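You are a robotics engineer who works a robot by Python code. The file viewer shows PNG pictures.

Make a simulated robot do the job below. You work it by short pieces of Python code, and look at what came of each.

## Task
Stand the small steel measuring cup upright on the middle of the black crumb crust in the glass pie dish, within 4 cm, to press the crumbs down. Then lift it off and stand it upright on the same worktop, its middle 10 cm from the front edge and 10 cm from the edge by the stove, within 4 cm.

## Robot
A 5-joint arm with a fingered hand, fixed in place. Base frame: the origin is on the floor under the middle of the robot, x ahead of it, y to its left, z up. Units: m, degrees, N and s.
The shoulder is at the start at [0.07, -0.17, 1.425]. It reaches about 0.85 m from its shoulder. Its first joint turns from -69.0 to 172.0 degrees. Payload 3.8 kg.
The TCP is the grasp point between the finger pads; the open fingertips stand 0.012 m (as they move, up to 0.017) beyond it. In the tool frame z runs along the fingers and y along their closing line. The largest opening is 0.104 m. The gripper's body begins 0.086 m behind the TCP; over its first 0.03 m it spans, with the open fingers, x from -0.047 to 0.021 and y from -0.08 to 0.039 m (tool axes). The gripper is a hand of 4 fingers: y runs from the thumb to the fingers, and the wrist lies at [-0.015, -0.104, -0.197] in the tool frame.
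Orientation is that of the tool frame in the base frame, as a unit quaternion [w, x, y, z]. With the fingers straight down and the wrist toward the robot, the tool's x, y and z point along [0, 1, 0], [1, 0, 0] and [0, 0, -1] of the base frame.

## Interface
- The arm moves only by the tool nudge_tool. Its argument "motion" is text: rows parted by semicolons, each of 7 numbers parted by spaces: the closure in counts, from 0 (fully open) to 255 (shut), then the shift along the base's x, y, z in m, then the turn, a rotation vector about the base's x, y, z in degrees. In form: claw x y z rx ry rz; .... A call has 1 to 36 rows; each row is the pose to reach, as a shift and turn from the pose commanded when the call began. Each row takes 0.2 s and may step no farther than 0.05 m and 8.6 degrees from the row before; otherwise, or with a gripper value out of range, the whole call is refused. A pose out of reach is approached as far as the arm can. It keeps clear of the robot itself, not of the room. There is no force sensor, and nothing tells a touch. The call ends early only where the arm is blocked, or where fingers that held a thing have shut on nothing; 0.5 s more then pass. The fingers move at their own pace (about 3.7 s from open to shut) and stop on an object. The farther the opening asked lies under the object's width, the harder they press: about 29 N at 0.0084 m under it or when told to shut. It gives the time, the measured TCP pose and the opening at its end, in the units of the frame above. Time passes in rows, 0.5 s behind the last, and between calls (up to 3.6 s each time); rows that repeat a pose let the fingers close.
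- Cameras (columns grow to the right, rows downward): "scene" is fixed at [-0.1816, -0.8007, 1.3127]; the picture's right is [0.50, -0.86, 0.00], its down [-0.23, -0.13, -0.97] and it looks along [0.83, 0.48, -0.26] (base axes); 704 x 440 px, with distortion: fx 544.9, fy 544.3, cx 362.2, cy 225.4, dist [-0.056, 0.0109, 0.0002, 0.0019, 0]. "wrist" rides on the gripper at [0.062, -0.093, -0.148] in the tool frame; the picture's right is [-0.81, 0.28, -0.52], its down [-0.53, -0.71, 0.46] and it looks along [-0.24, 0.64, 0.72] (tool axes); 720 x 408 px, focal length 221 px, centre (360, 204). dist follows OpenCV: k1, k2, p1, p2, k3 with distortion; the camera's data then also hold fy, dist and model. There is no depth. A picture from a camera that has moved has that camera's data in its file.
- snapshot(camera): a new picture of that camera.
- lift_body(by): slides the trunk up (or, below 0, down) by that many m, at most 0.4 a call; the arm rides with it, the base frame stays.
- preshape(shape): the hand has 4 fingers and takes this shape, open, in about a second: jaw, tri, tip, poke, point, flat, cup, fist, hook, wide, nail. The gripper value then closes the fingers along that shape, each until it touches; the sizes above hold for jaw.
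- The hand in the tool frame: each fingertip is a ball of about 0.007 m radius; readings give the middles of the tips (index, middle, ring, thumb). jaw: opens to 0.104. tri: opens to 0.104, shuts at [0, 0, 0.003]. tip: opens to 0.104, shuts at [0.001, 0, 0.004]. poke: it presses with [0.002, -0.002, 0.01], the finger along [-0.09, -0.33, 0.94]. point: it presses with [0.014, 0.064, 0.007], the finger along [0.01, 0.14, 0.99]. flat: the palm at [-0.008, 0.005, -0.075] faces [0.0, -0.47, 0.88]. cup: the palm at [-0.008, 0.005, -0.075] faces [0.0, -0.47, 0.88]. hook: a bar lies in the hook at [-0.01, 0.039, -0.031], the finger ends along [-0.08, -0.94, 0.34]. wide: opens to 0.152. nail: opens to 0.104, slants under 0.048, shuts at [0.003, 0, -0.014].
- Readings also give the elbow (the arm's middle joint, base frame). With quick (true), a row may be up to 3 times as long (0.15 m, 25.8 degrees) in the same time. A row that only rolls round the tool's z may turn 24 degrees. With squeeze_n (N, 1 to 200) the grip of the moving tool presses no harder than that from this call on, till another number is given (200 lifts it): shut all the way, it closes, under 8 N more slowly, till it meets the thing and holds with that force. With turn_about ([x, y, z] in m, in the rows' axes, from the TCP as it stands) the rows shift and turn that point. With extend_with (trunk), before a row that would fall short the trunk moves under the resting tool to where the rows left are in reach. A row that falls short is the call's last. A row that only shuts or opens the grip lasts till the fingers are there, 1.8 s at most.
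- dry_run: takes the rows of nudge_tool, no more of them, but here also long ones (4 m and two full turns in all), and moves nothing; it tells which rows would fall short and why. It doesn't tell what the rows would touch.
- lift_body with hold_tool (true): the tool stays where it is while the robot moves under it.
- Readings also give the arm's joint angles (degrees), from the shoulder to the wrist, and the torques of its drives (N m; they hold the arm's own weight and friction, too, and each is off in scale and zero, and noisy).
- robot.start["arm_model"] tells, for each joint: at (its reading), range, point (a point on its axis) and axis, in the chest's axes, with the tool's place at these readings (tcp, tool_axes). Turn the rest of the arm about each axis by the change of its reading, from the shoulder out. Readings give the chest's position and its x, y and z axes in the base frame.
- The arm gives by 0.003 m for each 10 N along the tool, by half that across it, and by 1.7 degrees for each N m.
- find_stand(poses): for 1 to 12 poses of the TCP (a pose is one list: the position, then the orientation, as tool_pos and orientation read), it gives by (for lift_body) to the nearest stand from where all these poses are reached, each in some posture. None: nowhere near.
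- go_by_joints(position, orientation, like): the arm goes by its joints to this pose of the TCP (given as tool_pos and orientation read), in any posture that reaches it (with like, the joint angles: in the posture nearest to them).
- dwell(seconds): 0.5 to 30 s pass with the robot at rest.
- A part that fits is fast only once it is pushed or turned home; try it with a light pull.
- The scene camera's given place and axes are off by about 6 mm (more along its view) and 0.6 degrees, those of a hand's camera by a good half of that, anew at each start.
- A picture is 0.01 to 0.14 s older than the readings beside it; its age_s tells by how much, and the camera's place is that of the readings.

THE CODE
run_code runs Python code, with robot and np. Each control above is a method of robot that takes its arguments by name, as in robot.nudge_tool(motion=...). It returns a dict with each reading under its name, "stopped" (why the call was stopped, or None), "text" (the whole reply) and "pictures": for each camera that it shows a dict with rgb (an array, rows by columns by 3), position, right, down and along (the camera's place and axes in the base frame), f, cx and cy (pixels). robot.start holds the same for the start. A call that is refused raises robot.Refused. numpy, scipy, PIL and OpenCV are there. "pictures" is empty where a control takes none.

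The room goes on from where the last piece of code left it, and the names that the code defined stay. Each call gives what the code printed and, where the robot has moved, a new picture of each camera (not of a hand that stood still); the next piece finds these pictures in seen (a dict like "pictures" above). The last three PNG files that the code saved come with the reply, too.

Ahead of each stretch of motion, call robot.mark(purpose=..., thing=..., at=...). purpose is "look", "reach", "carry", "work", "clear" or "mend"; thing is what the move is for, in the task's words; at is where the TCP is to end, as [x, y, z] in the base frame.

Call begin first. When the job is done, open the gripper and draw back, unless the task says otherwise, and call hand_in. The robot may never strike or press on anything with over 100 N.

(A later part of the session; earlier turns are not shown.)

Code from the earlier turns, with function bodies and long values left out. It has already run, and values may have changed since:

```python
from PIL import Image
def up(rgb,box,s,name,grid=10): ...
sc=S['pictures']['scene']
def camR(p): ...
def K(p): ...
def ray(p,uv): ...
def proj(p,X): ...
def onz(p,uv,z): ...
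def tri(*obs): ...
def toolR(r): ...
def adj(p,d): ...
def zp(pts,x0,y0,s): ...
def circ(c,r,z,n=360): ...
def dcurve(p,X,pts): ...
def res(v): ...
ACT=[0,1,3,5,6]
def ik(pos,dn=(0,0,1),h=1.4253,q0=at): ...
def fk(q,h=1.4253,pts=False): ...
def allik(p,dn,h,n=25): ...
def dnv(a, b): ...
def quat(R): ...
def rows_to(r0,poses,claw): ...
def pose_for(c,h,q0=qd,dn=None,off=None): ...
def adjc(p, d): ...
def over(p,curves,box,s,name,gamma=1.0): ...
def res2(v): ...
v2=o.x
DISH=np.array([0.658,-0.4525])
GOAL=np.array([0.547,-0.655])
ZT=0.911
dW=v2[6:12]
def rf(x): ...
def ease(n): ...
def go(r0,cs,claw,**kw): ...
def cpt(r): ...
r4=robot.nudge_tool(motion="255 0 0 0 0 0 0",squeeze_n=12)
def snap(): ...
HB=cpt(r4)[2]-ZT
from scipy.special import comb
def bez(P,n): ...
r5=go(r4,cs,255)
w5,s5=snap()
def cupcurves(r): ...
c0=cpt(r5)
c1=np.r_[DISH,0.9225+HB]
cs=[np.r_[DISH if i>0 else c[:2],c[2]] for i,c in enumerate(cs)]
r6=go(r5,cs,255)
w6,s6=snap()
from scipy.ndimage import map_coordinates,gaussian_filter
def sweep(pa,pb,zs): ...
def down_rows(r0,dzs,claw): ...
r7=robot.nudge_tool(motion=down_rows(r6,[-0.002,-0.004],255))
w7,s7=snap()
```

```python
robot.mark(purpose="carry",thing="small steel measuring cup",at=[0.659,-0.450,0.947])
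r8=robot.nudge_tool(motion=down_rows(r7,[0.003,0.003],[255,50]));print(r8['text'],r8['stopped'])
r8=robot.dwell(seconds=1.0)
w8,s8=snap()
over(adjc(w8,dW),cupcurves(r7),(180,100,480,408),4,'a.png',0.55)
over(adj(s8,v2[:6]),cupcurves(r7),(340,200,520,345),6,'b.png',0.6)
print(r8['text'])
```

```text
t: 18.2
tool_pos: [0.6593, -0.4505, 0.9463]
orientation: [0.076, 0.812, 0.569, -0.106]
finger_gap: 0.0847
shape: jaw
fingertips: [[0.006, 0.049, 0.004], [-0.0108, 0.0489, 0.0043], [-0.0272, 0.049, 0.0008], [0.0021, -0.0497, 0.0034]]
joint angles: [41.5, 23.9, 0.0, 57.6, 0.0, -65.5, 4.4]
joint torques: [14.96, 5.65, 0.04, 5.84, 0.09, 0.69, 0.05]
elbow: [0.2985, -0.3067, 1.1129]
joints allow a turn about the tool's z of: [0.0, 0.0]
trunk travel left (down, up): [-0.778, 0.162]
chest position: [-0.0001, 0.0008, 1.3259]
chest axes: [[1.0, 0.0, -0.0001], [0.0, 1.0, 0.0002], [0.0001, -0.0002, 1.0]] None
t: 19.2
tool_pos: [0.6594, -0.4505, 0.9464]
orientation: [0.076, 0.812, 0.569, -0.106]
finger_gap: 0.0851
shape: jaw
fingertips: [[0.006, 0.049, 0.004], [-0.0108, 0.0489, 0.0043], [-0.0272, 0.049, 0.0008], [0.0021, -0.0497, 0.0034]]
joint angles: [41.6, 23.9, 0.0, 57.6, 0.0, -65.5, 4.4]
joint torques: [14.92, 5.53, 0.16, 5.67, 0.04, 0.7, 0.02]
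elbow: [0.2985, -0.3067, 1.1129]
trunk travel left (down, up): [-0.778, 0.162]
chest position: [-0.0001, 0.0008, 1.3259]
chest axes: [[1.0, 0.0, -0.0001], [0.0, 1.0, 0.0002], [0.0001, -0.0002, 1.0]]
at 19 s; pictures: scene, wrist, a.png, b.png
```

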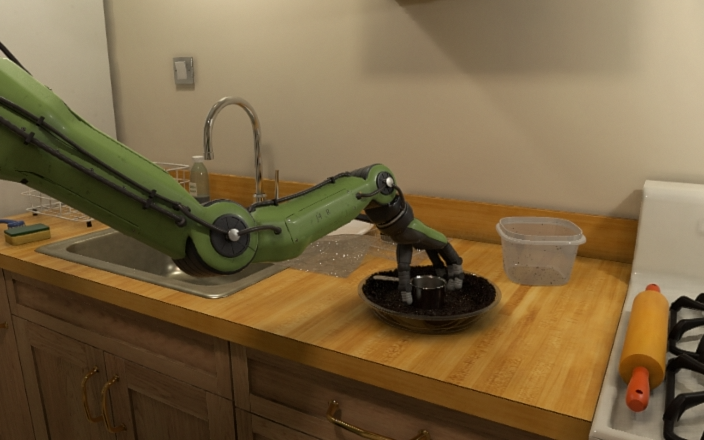

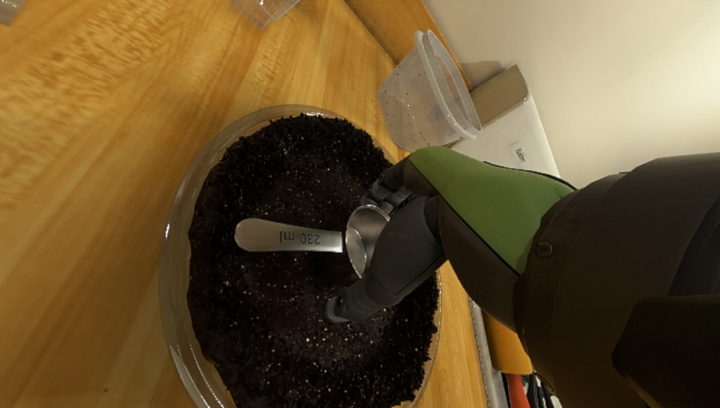

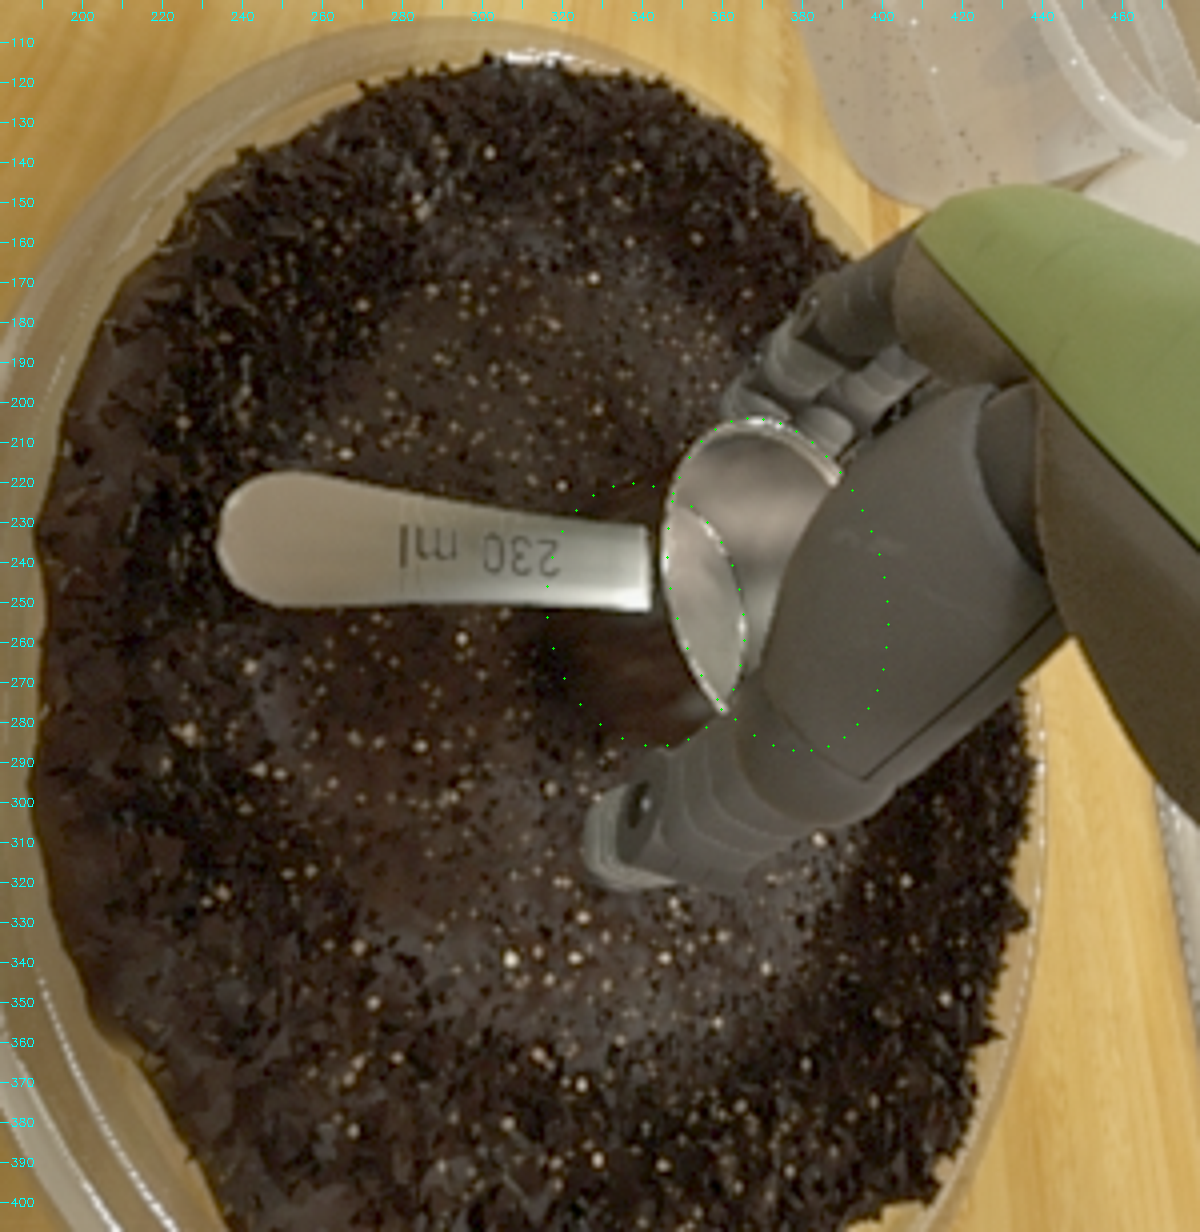

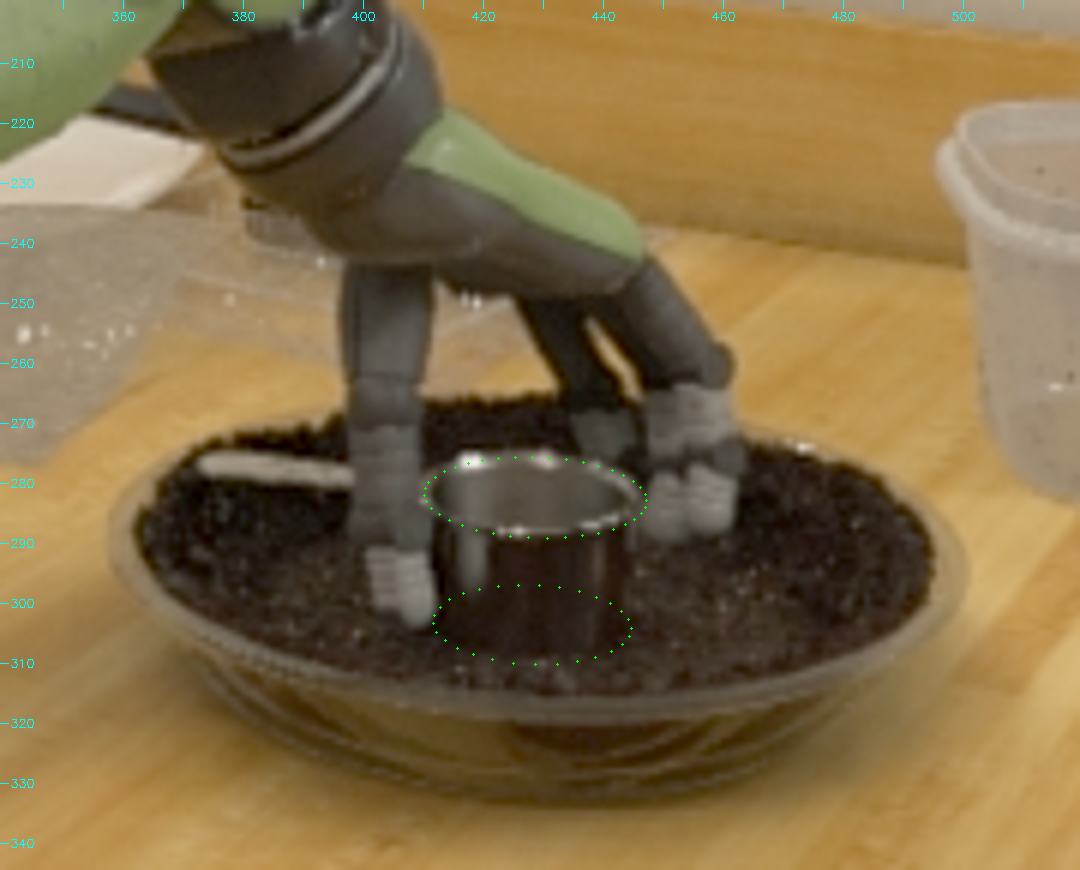

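```python
robot.mark(purpose="reach",thing="small steel measuring cup",at=[0.659,-0.450,0.946])
r9=robot.nudge_tool(motion="255 0 0 0 0 0 0",squeeze_n=12);print(r9['text'],r9['stopped'])
w9,s9=snap()
over(adjc(w9,dW),cupcurves(r9),(220,160,450,340),5,'a.png',0.6)
c0=cpt(r9)
cs=bez([c0,np.r_[c0[:2],1.05],np.r_[GOAL,1.07],np.r_[GOAL,ZT+0.012+HB]],16)
hl=toolR(r4).T@np.array([0.451-0.5215,-0.1454+0.217,0.043-HB])
for c in cs:
    p,R,q,yaw,e=pose_for(c,1.3259);ht=c+R@hl
    print(c,'r',round(np.linalg.norm(c[:2]-DISH),3),'bottom',round(c[2]-HB,3),'yaw',round(yaw,1),'handle',ht,round(np.linalg.norm(ht[:2]-DISH),3))
```

```text
t: 21.5
tool_pos: [0.6594, -0.4506, 0.9462]
orientation: [0.076, 0.812, 0.569, -0.106]
finger_gap: 0.0512
shape: jaw
fingertips: [[0.0058, 0.0317, 0.0043], [-0.0112, 0.0323, 0.0045], [-0.0271, 0.0262, 0.0005], [-0.0002, -0.0364, 0.0035]]
joint angles: [41.5, 23.9, 0.0, 57.6, 0.0, -65.5, 4.4]
joint torques: [14.93, 5.7, 0.12, 5.91, 0.06, 0.72, 0.04]
elbow: [0.2985, -0.3067, 1.1129]
joints allow a turn about the tool's z of: [0.0, 0.0]
trunk travel left (down, up): [-0.778, 0.162]
chest position: [-0.0001, 0.0008, 1.3259]
chest axes: [[1.0, 0.0, -0.0001], [0.0, 1.0, 0.0002], [0.0001, -0.0002, 1.0]] None
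[ 0.6571 -0.4538  0.9547] r 0.002 bottom 0.929 yaw -20.5 handle [ 0.634 -0.356  0.972] 0.099
[ 0.6558 -0.4561  0.9669] r 0.004 bottom 0.941 yaw -21.2 handle [ 0.634  -0.358   0.9842] 0.098
[ 0.6525 -0.4623  0.9821] r 0.011 bottom 0.957 yaw -22.7 handle [ 0.6332 -0.3636  0.9993] 0.092
[ 0.6463 -0.4736  0.9976] r 0.024 bottom 0.972 yaw -25.1 handle [ 0.6311 -0.3742  1.0148] 0.083
[ 0.6374 -0.4897  1.0113] r 0.043 bottom 0.986 yaw -28.2 handle [ 0.6277 -0.3897  1.0285] 0.07
[ 0.6266 -0.5096  1.0219] r 0.065 bottom 0.996 yaw -31.9 handle [ 0.6233 -0.4091  1.0391] 0.056
[ 0.6143 -0.532   1.0289] r 0.091 bottom 1.003 yaw -35.9 handle [ 0.6181 -0.4315  1.0462] 0.045
[ 0.6014 -0.5556  1.032 ] r 0.118 bottom 1.007 yaw -40.0 handle [ 0.6122 -0.4557  1.0492] 0.046
[ 0.5883 -0.5794  1.0309] r 0.145 bottom 1.005 yaw -43.8 handle [ 0.6059 -0.4805  1.0481] 0.059
[ 0.5759 -0.6021  1.0252] r 0.171 bottom 1.0 yaw -47.1 handle [ 0.5992 -0.5043  1.0425] 0.078
[ 0.565  -0.6221  1.015 ] r 0.193 bottom 0.989 yaw -49.7 handle [ 0.5925 -0.5254  1.0322] 0.098
[ 0.5564 -0.6378  1.0006] r 0.211 bottom 0.975 yaw -51.2 handle [ 0.5864 -0.5419  1.0179] 0.114
[ 0.5509 -0.648   0.9842] r 0.223 bottom 0.959 yaw -51.6 handle [ 0.5816 -0.5523  1.0014] 0.126
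[ 0.5481 -0.653   0.9685] r 0.229 bottom 0.943 yaw -51.3 handle [ 0.5783 -0.5571  0.9857] 0.131
[ 0.5472 -0.6547  0.9561] r 0.231 bottom 0.931 yaw -50.7 handle [ 0.5763 -0.5585  0.9734] 0.134
[ 0.547  -0.655   0.9485] r 0.231 bottom 0.923 yaw -50.1 handle [ 0.5753 -0.5585  0.9657] 0.134
at 22 s; pictures: scene, wrist, a.png
```

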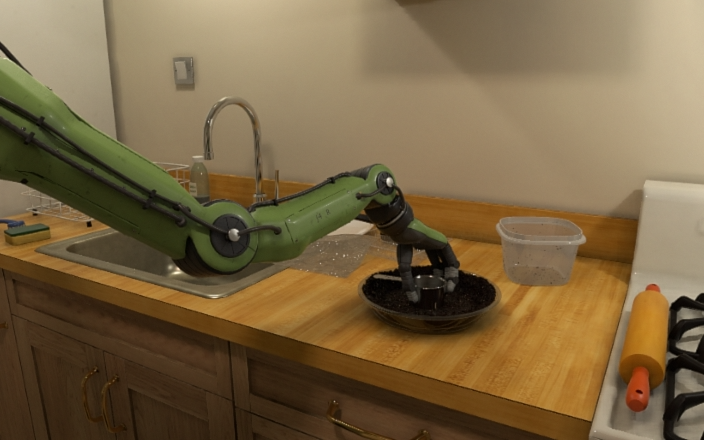

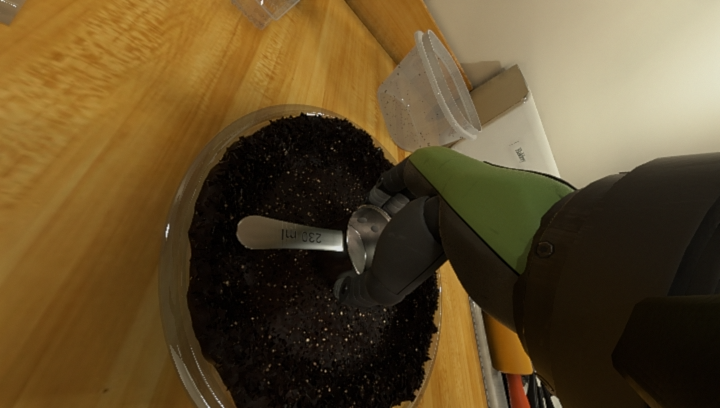

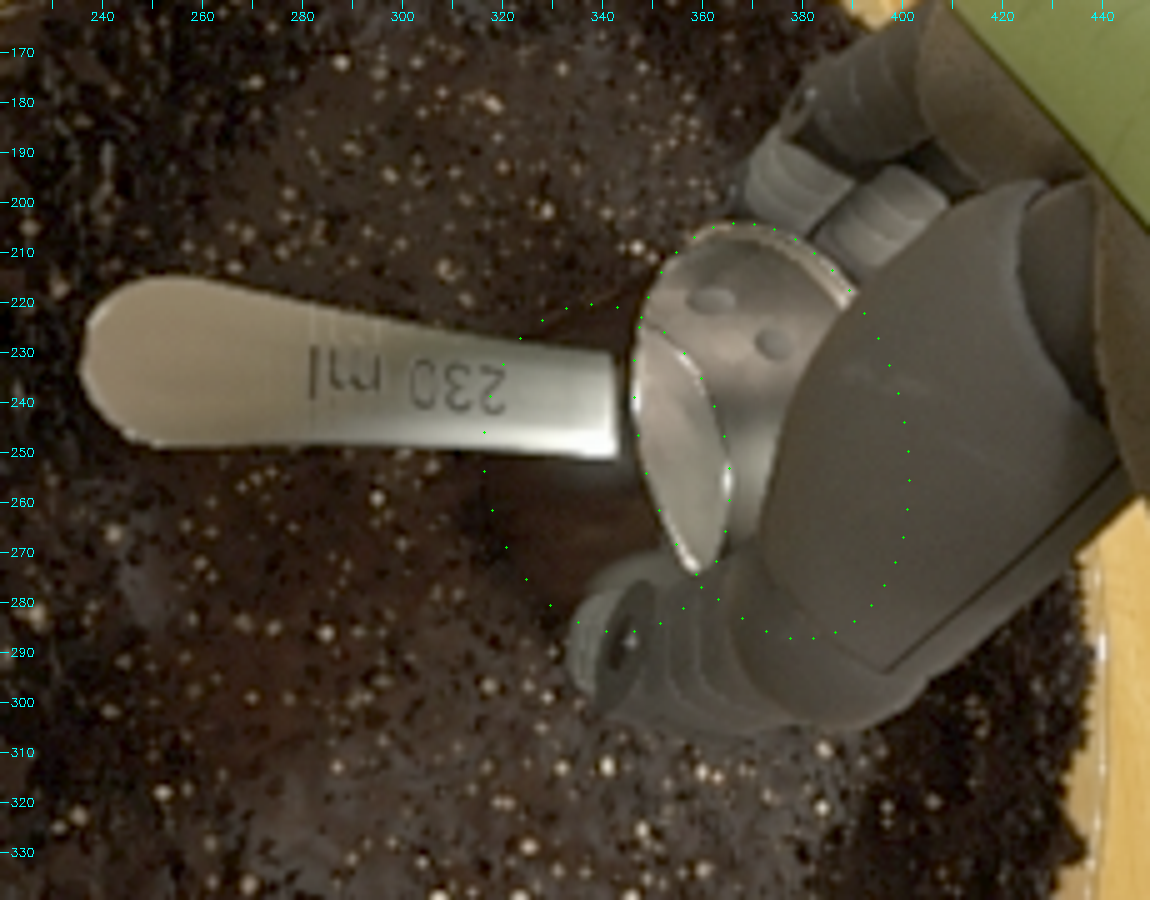

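```python
G=np.array([0.5445,-0.660])
cs=bez([c0,np.r_[c0[:2],1.05],np.r_[G,1.06],np.r_[G,ZT+0.012+HB]],16)
robot.mark(purpose="carry",thing="small steel measuring cup",at=[0.548,-0.659,0.936])
r10=go(r9,cs,255)
w10,s10=snap()
print(cpt(r10),cpt(r10)[2]-HB)
edges=[np.c_[np.linspace(.4468,1,40),np.full(40,-.755),np.full(40,ZT)],np.c_[np.full(40,.447),np.linspace(-.755,-.3,40),np.full(40,ZT)]]
over(adjc(w10,dW),cupcurves(r10)+edges+[circ(DISH,0.1255,0.949,60)],(60,60,520,408),3,'a.png',0.7)
over(adj(s10,v2[:6]),cupcurves(r10)+edges,(420,240,680,440),5,'b.png',0.7)
```

```text
t: 25.7
tool_pos: [0.5472, -0.6572, 0.9462]
orientation: [0.045, 0.934, 0.333, -0.124]
finger_gap: 0.0512
shape: jaw
fingertips: [[0.0058, 0.0317, 0.0043], [-0.0112, 0.0323, 0.0045], [-0.0271, 0.0262, 0.0005], [-0.0002, -0.0364, 0.0035]]
joint angles: [45.8, 40.8, 0.0, 36.7, 0.0, -60.2, 21.3]
joint torques: [12.84, 9.35, 0.14, 5.59, 0.03, 0.52, 0.07]
elbow: [0.2745, -0.3922, 1.1665]
joints allow a turn about the tool's z of: [0.0, 0.0]
trunk travel left (down, up): [-0.778, 0.162]
chest position: [-0.0001, 0.0006, 1.3259]
chest axes: [[1.0, 0.0, -0.0001], [0.0, 1.0, 0.0003], [0.0001, -0.0003, 1.0]] 
stopped None
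err [-0.0005  0.0014 -0.0014] [-0.1638  0.0662 -0.3045]
[ 0.544  -0.6586  0.9471] 0.9215968897006195
at 26 s; pictures: scene, wrist, a.png, b.png
```

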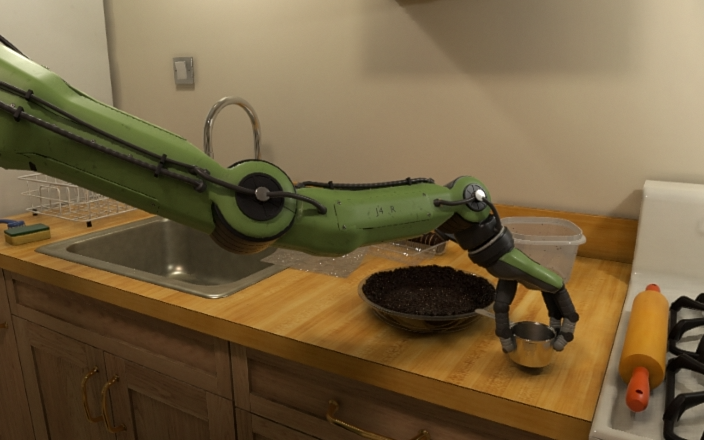

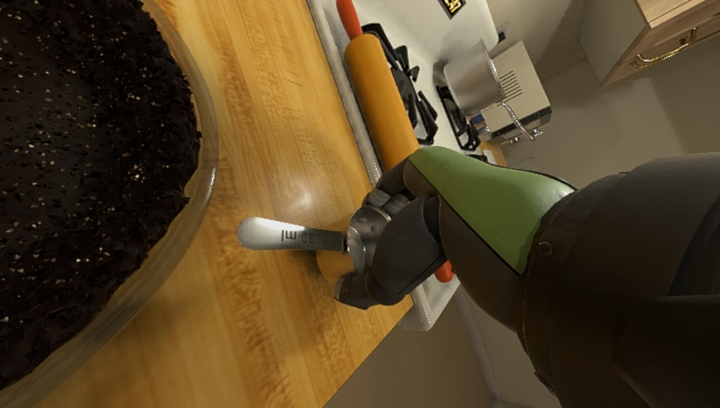

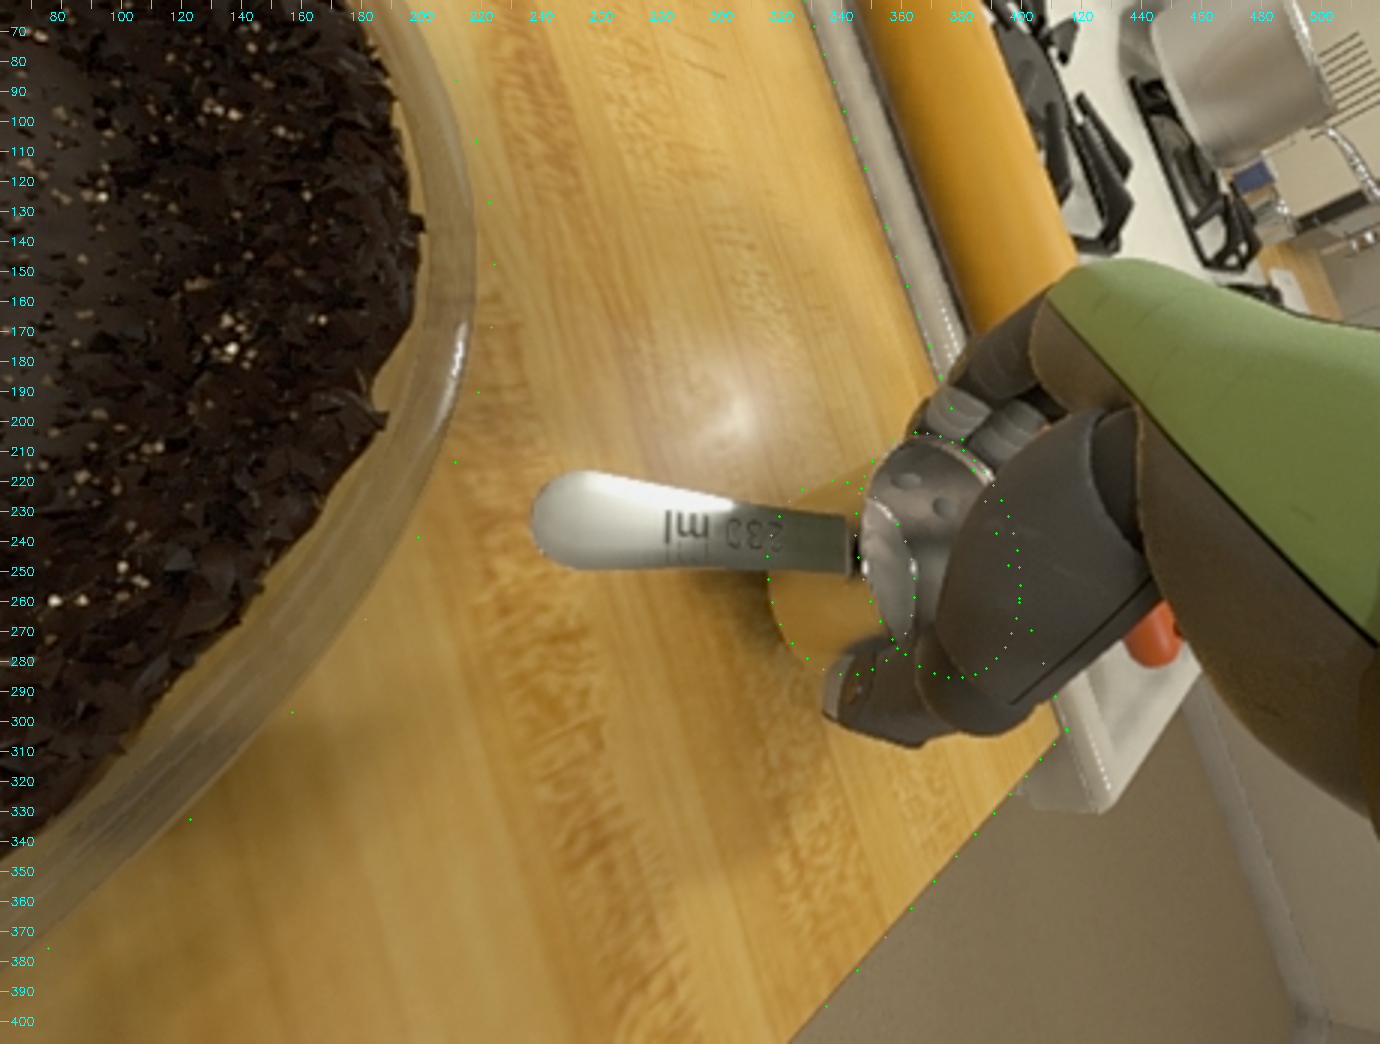

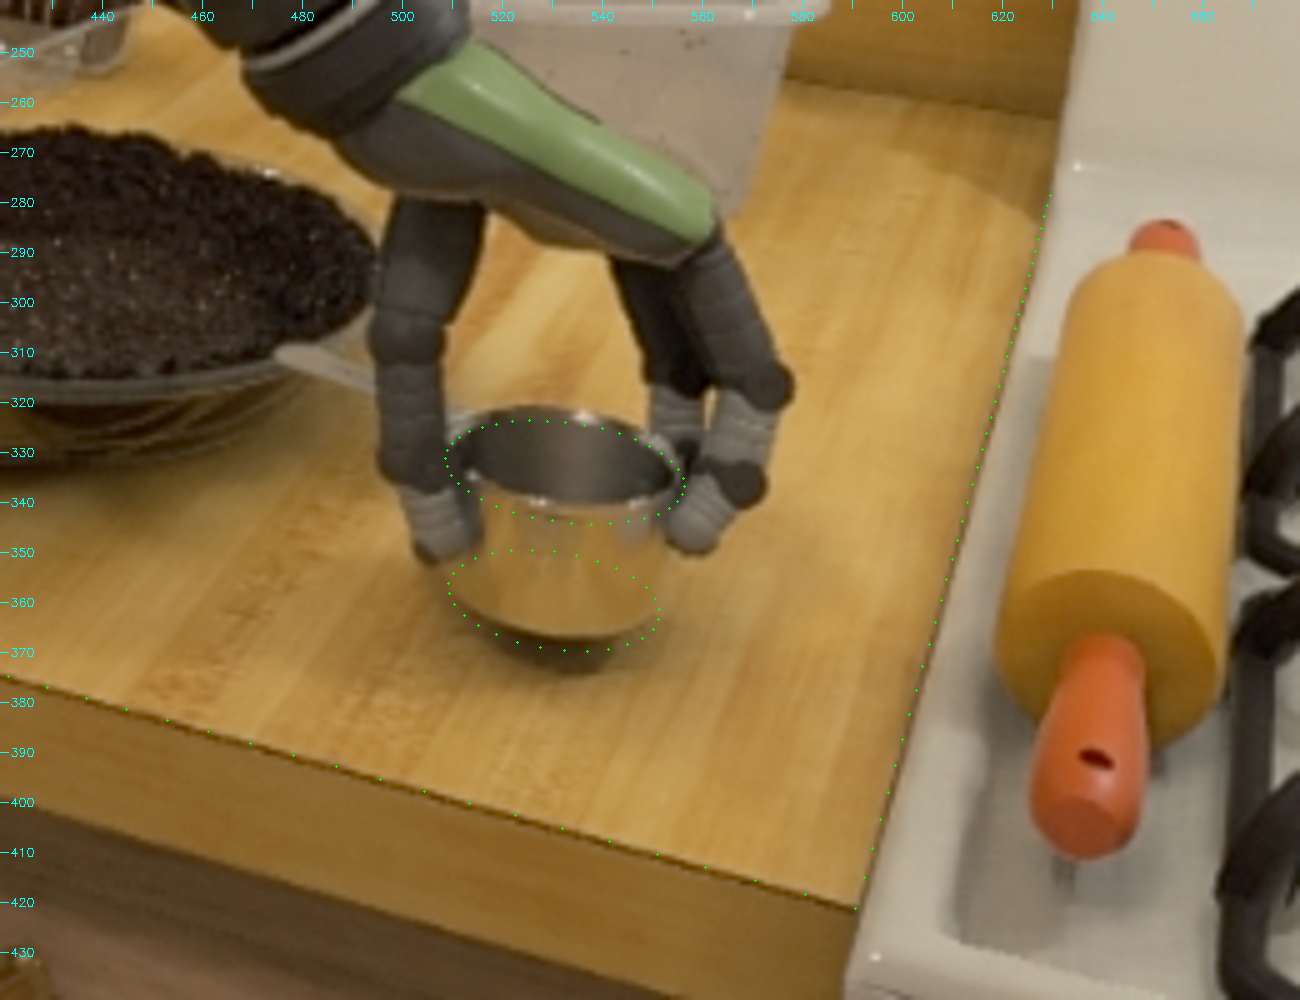

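```python
robot.mark(purpose="carry",thing="small steel measuring cup",at=[0.548,-0.658,0.934])
r11=robot.nudge_tool(motion=down_rows(r10,[-0.005,-0.0095,-0.0125,-0.0145],255));print(r11['text'],r11['stopped'])
w11,s11=snap()
print(cpt(r11),cpt(r11)[2]-HB)
over(adj(s11,v2[:6]),edges,(420,240,680,440),5,'b.png',0.7)
```

```text
t: 26.8
tool_pos: [0.5474, -0.658, 0.9339]
orientation: [0.045, 0.93, 0.342, -0.124]
finger_gap: 0.0512
shape: jaw
fingertips: [[0.0058, 0.0317, 0.0043], [-0.0106, 0.0305, 0.0036], [-0.0271, 0.0262, 0.0005], [-0.0002, -0.0364, 0.0035]]
joint angles: [46.3, 40.3, 0.0, 33.1, 0.0, -56.6, 20.3]
joint torques: [13.22, 8.56, 0.18, 5.22, 0.05, 0.66, 0.05]
elbow: [0.2756, -0.3858, 1.17]
joints allow a turn about the tool's z of: [0.0, 0.0]
trunk travel left (down, up): [-0.778, 0.162]
chest position: [-0.0, 0.0006, 1.3259]
chest axes: [[1.0, 0.0, -0.0002], [0.0, 1.0, 0.0003], [0.0002, -0.0003, 1.0]] None
[ 0.5442 -0.6594  0.9348] 0.9093001086664768
at 27 s; pictures: scene, wrist, b.png
```

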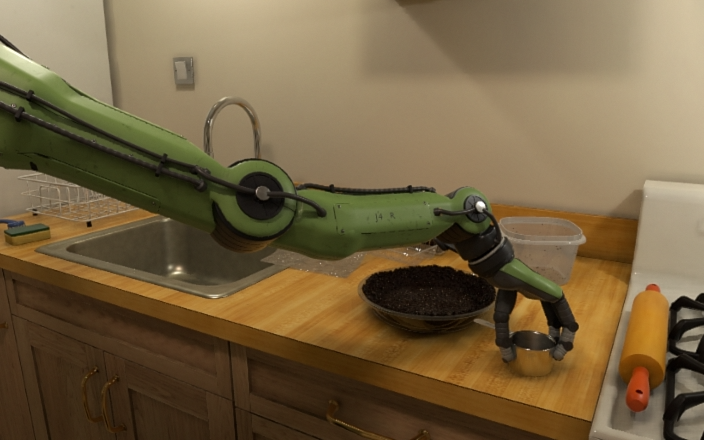

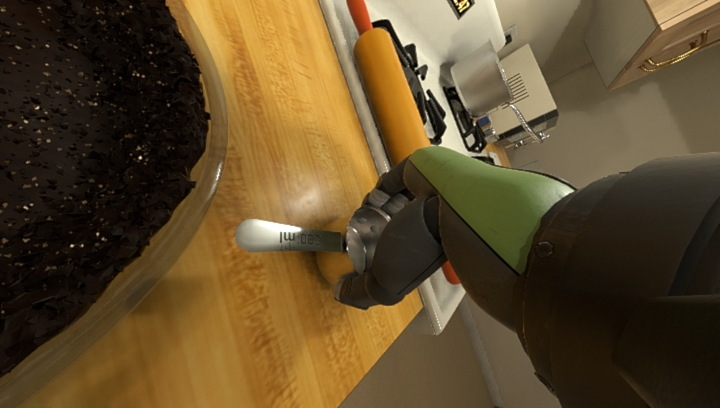

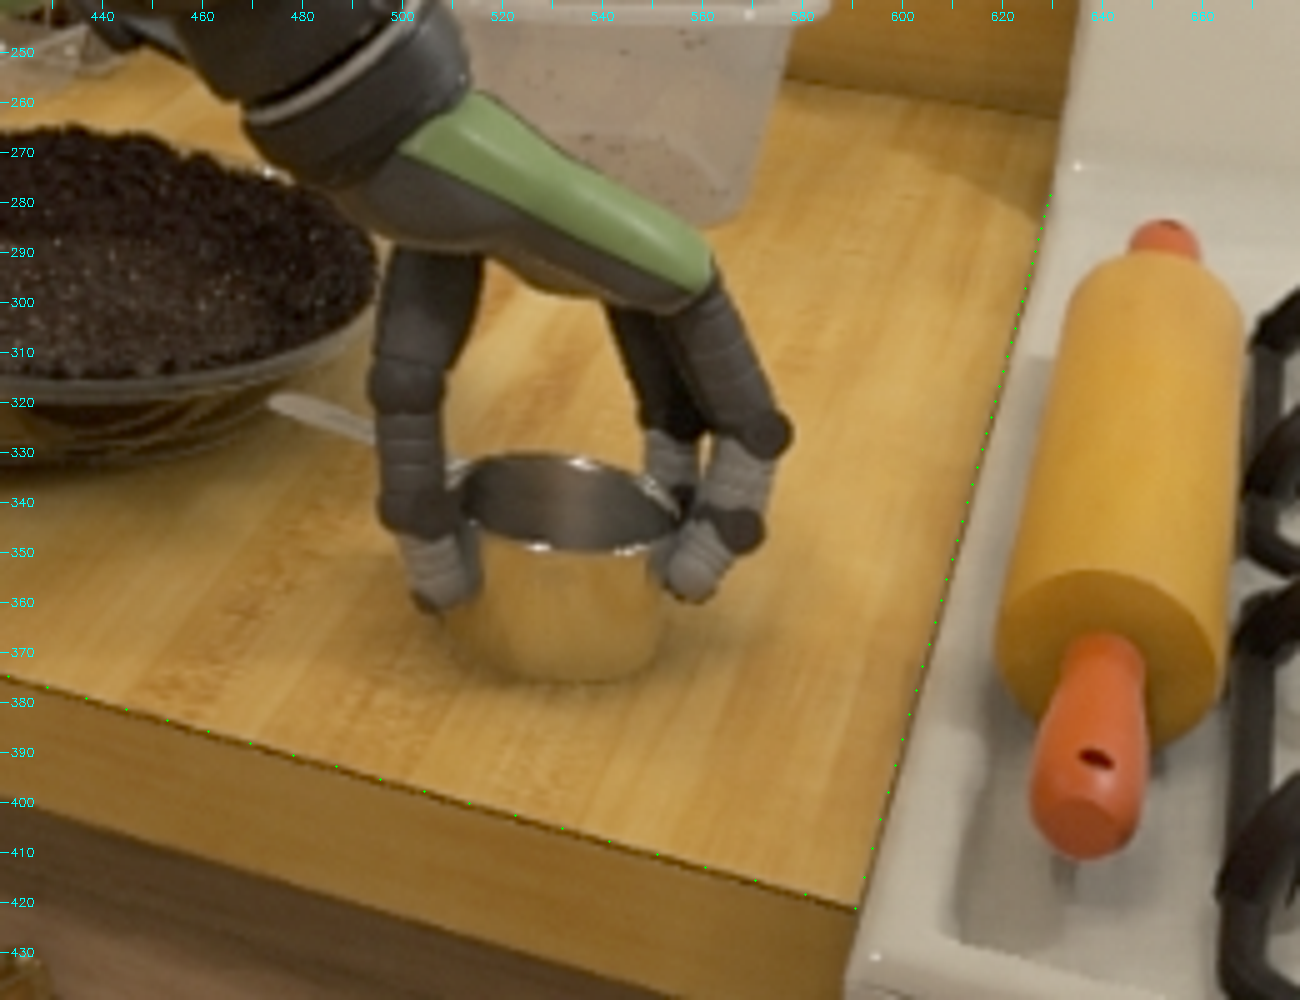

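```python
c0=cpt(r11);end=np.array([0.49,-0.59,1.09])
path=bez([c0,c0+[0,0,0.09],c0+[0,0,0.13],end],9)
P0=pose_for(c0,1.3259);P=[pose_for(c,1.3259) for c in path];print(path,[x[2][ACT].round(0) for x in P][-1],max(x[4] for x in P))
m=rows_to(P0[:2],[P0[:2]]+[x[:2] for x in P],[30]+[0]*9)
robot.mark(purpose="clear",thing="small steel measuring cup",at=[float(x) for x in P[-1][0]])
r12=robot.nudge_tool(motion=m);print(r12['text'],r12['stopped'])
w12,s12=snap()
tgt=[circ(GOAL,0.0322,ZT+0.0402,40),circ(GOAL,0.029,ZT,30),circ(DISH,0.1255,0.949,60)]
over(adjc(w12,dW),tgt+edges,(60,60,520,408),3,'a.png',0.7)
over(adj(s12,v2[:6]),tgt+edges,(420,240,680,440),5,'b.png',0.7)
Image.fromarray(np.clip(np.abs(s12['rgb'].astype(int)-sc['rgb'])*3,0,255).astype(np.uint8)).save('c.png')
```

```text
[[ 0.5442 -0.6594  0.9455]
 [ 0.5441 -0.6593  0.9649]
 [ 0.5435 -0.6585  0.9904]
 [ 0.541  -0.6553  1.0193]
 [ 0.5338 -0.6462  1.0473]
 [ 0.5212 -0.63    1.0679]
 [ 0.5074 -0.6124  1.0801]
 [ 0.4963 -0.5981  1.0869]
 [ 0.49   -0.59    1.09  ]] [  39.   46.   77. -106.   38.] 5.265545260487364e-08
t: 30.3
tool_pos: [0.4937, -0.5896, 1.0886]
orientation: [0.026, 0.975, 0.181, -0.129]
finger_gap: 0.0977
shape: jaw
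fingertips: [[0.006, 0.057, 0.0033], [-0.0103, 0.0584, 0.0041], [-0.0266, 0.0599, -0.0003], [-0.0005, -0.0594, 0.0021]]
joint angles: [38.7, 46.1, 0.0, 78.3, 0.0, -105.9, 37.6]
joint torques: [11.98, 8.87, 0.05, 3.67, 0.07, 0.41, -0.02]
elbow: [0.2428, -0.4141, 1.1592]
joints allow a turn about the tool's z of: [0.0, 0.0]
trunk travel left (down, up): [-0.778, 0.162]
chest position: [-0.0002, 0.0008, 1.3259]
chest axes: [[1.0, 0.0, 0.0], [0.0, 1.0, 0.0002], [0.0, -0.0002, 1.0]] None
at 30 s; pictures: scene, wrist, a.png, b.png, c.png
```

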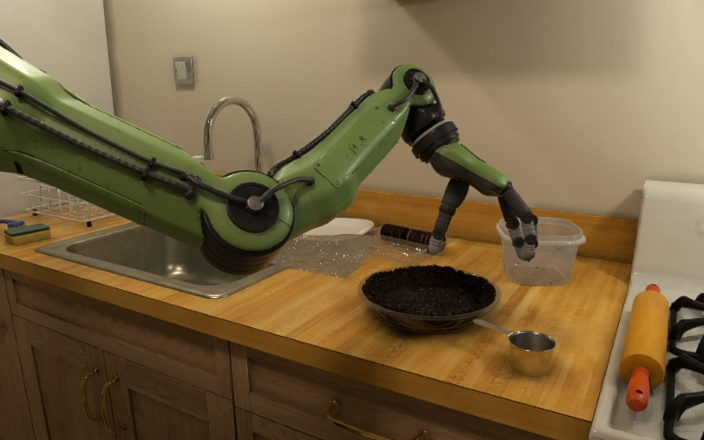

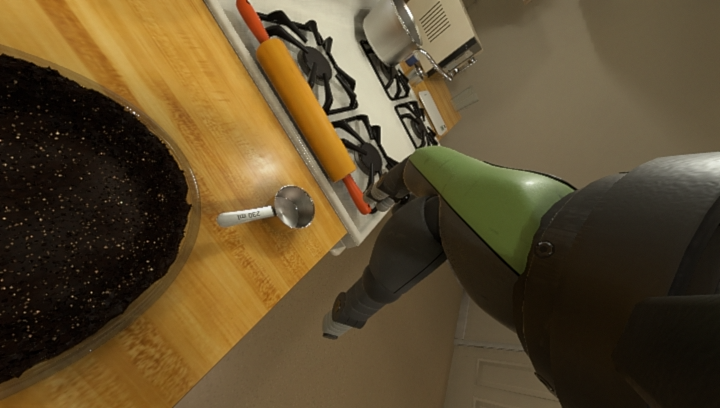

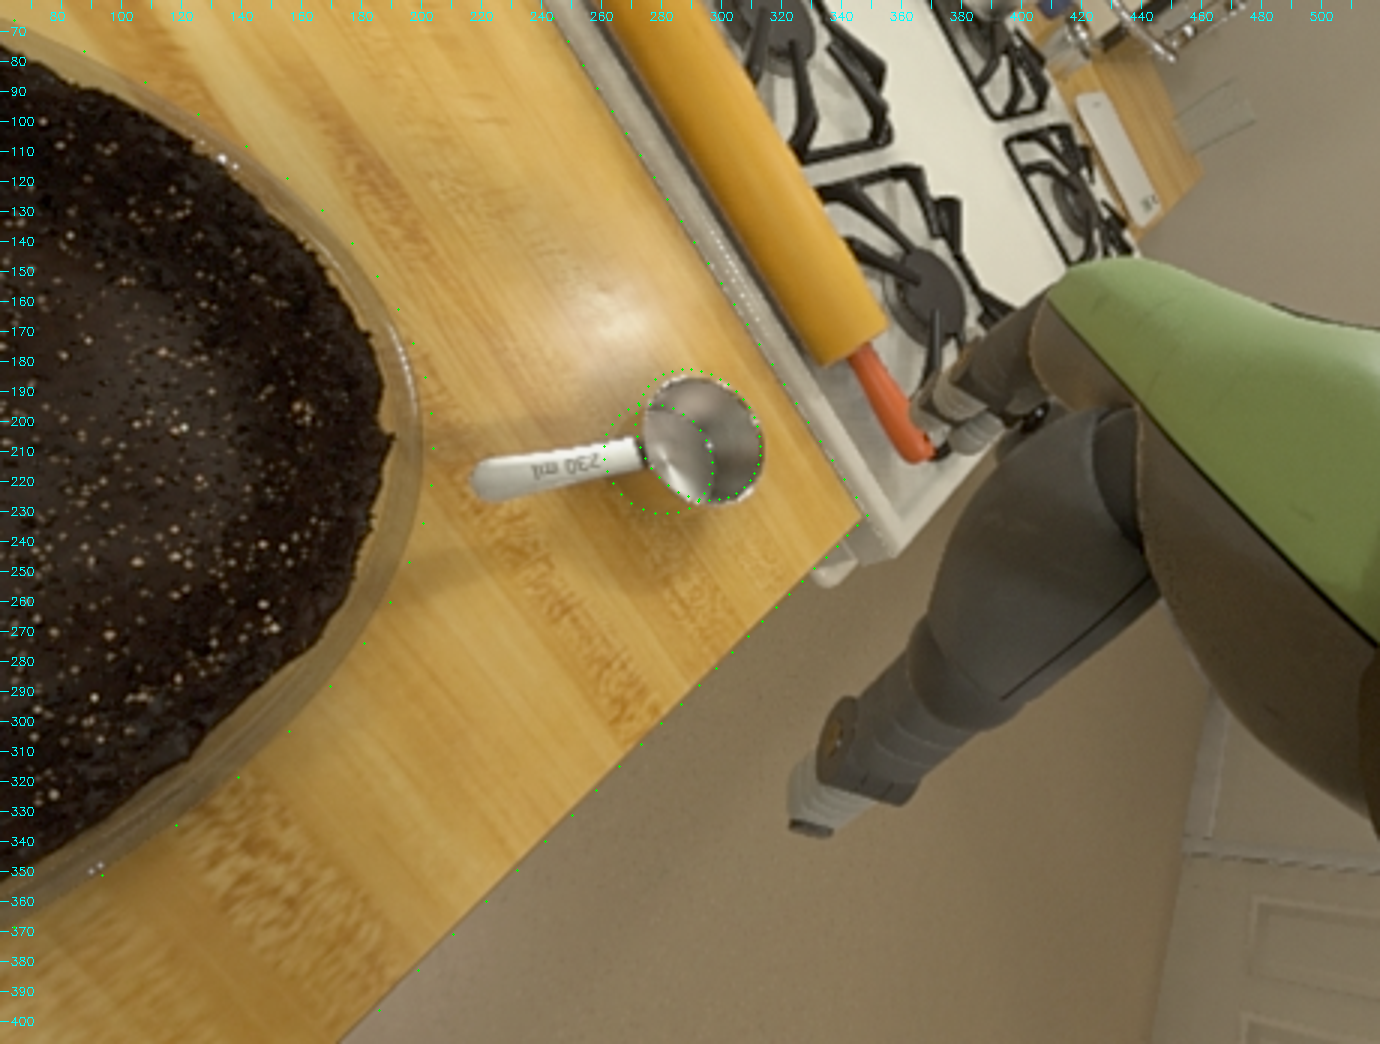

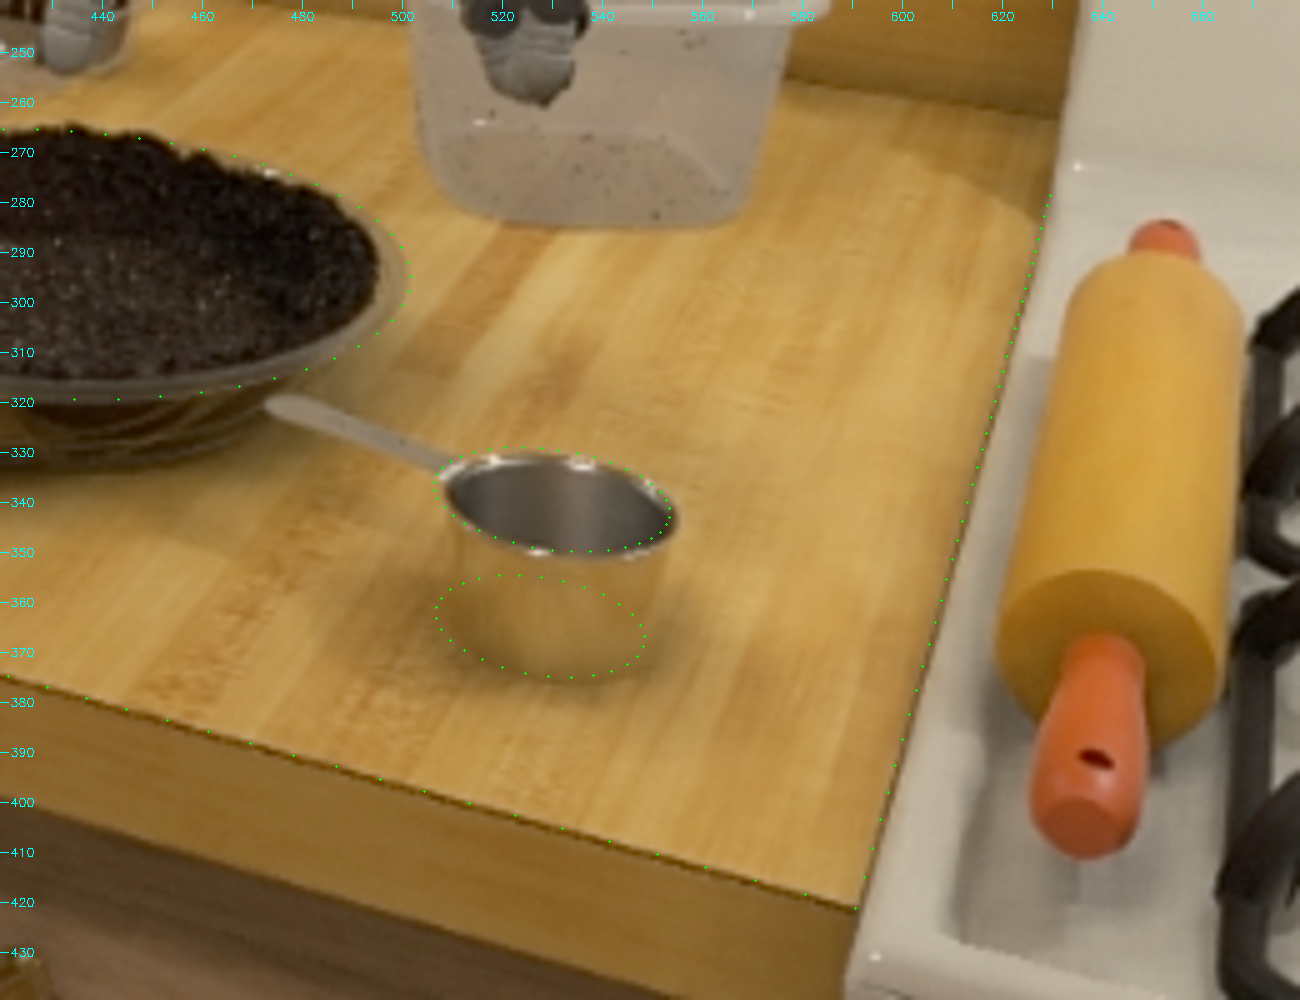

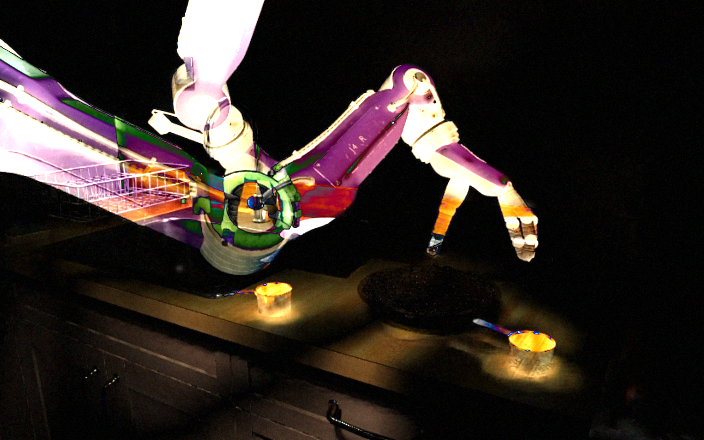

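Request:
hand_in()

```text
Handed in.
```

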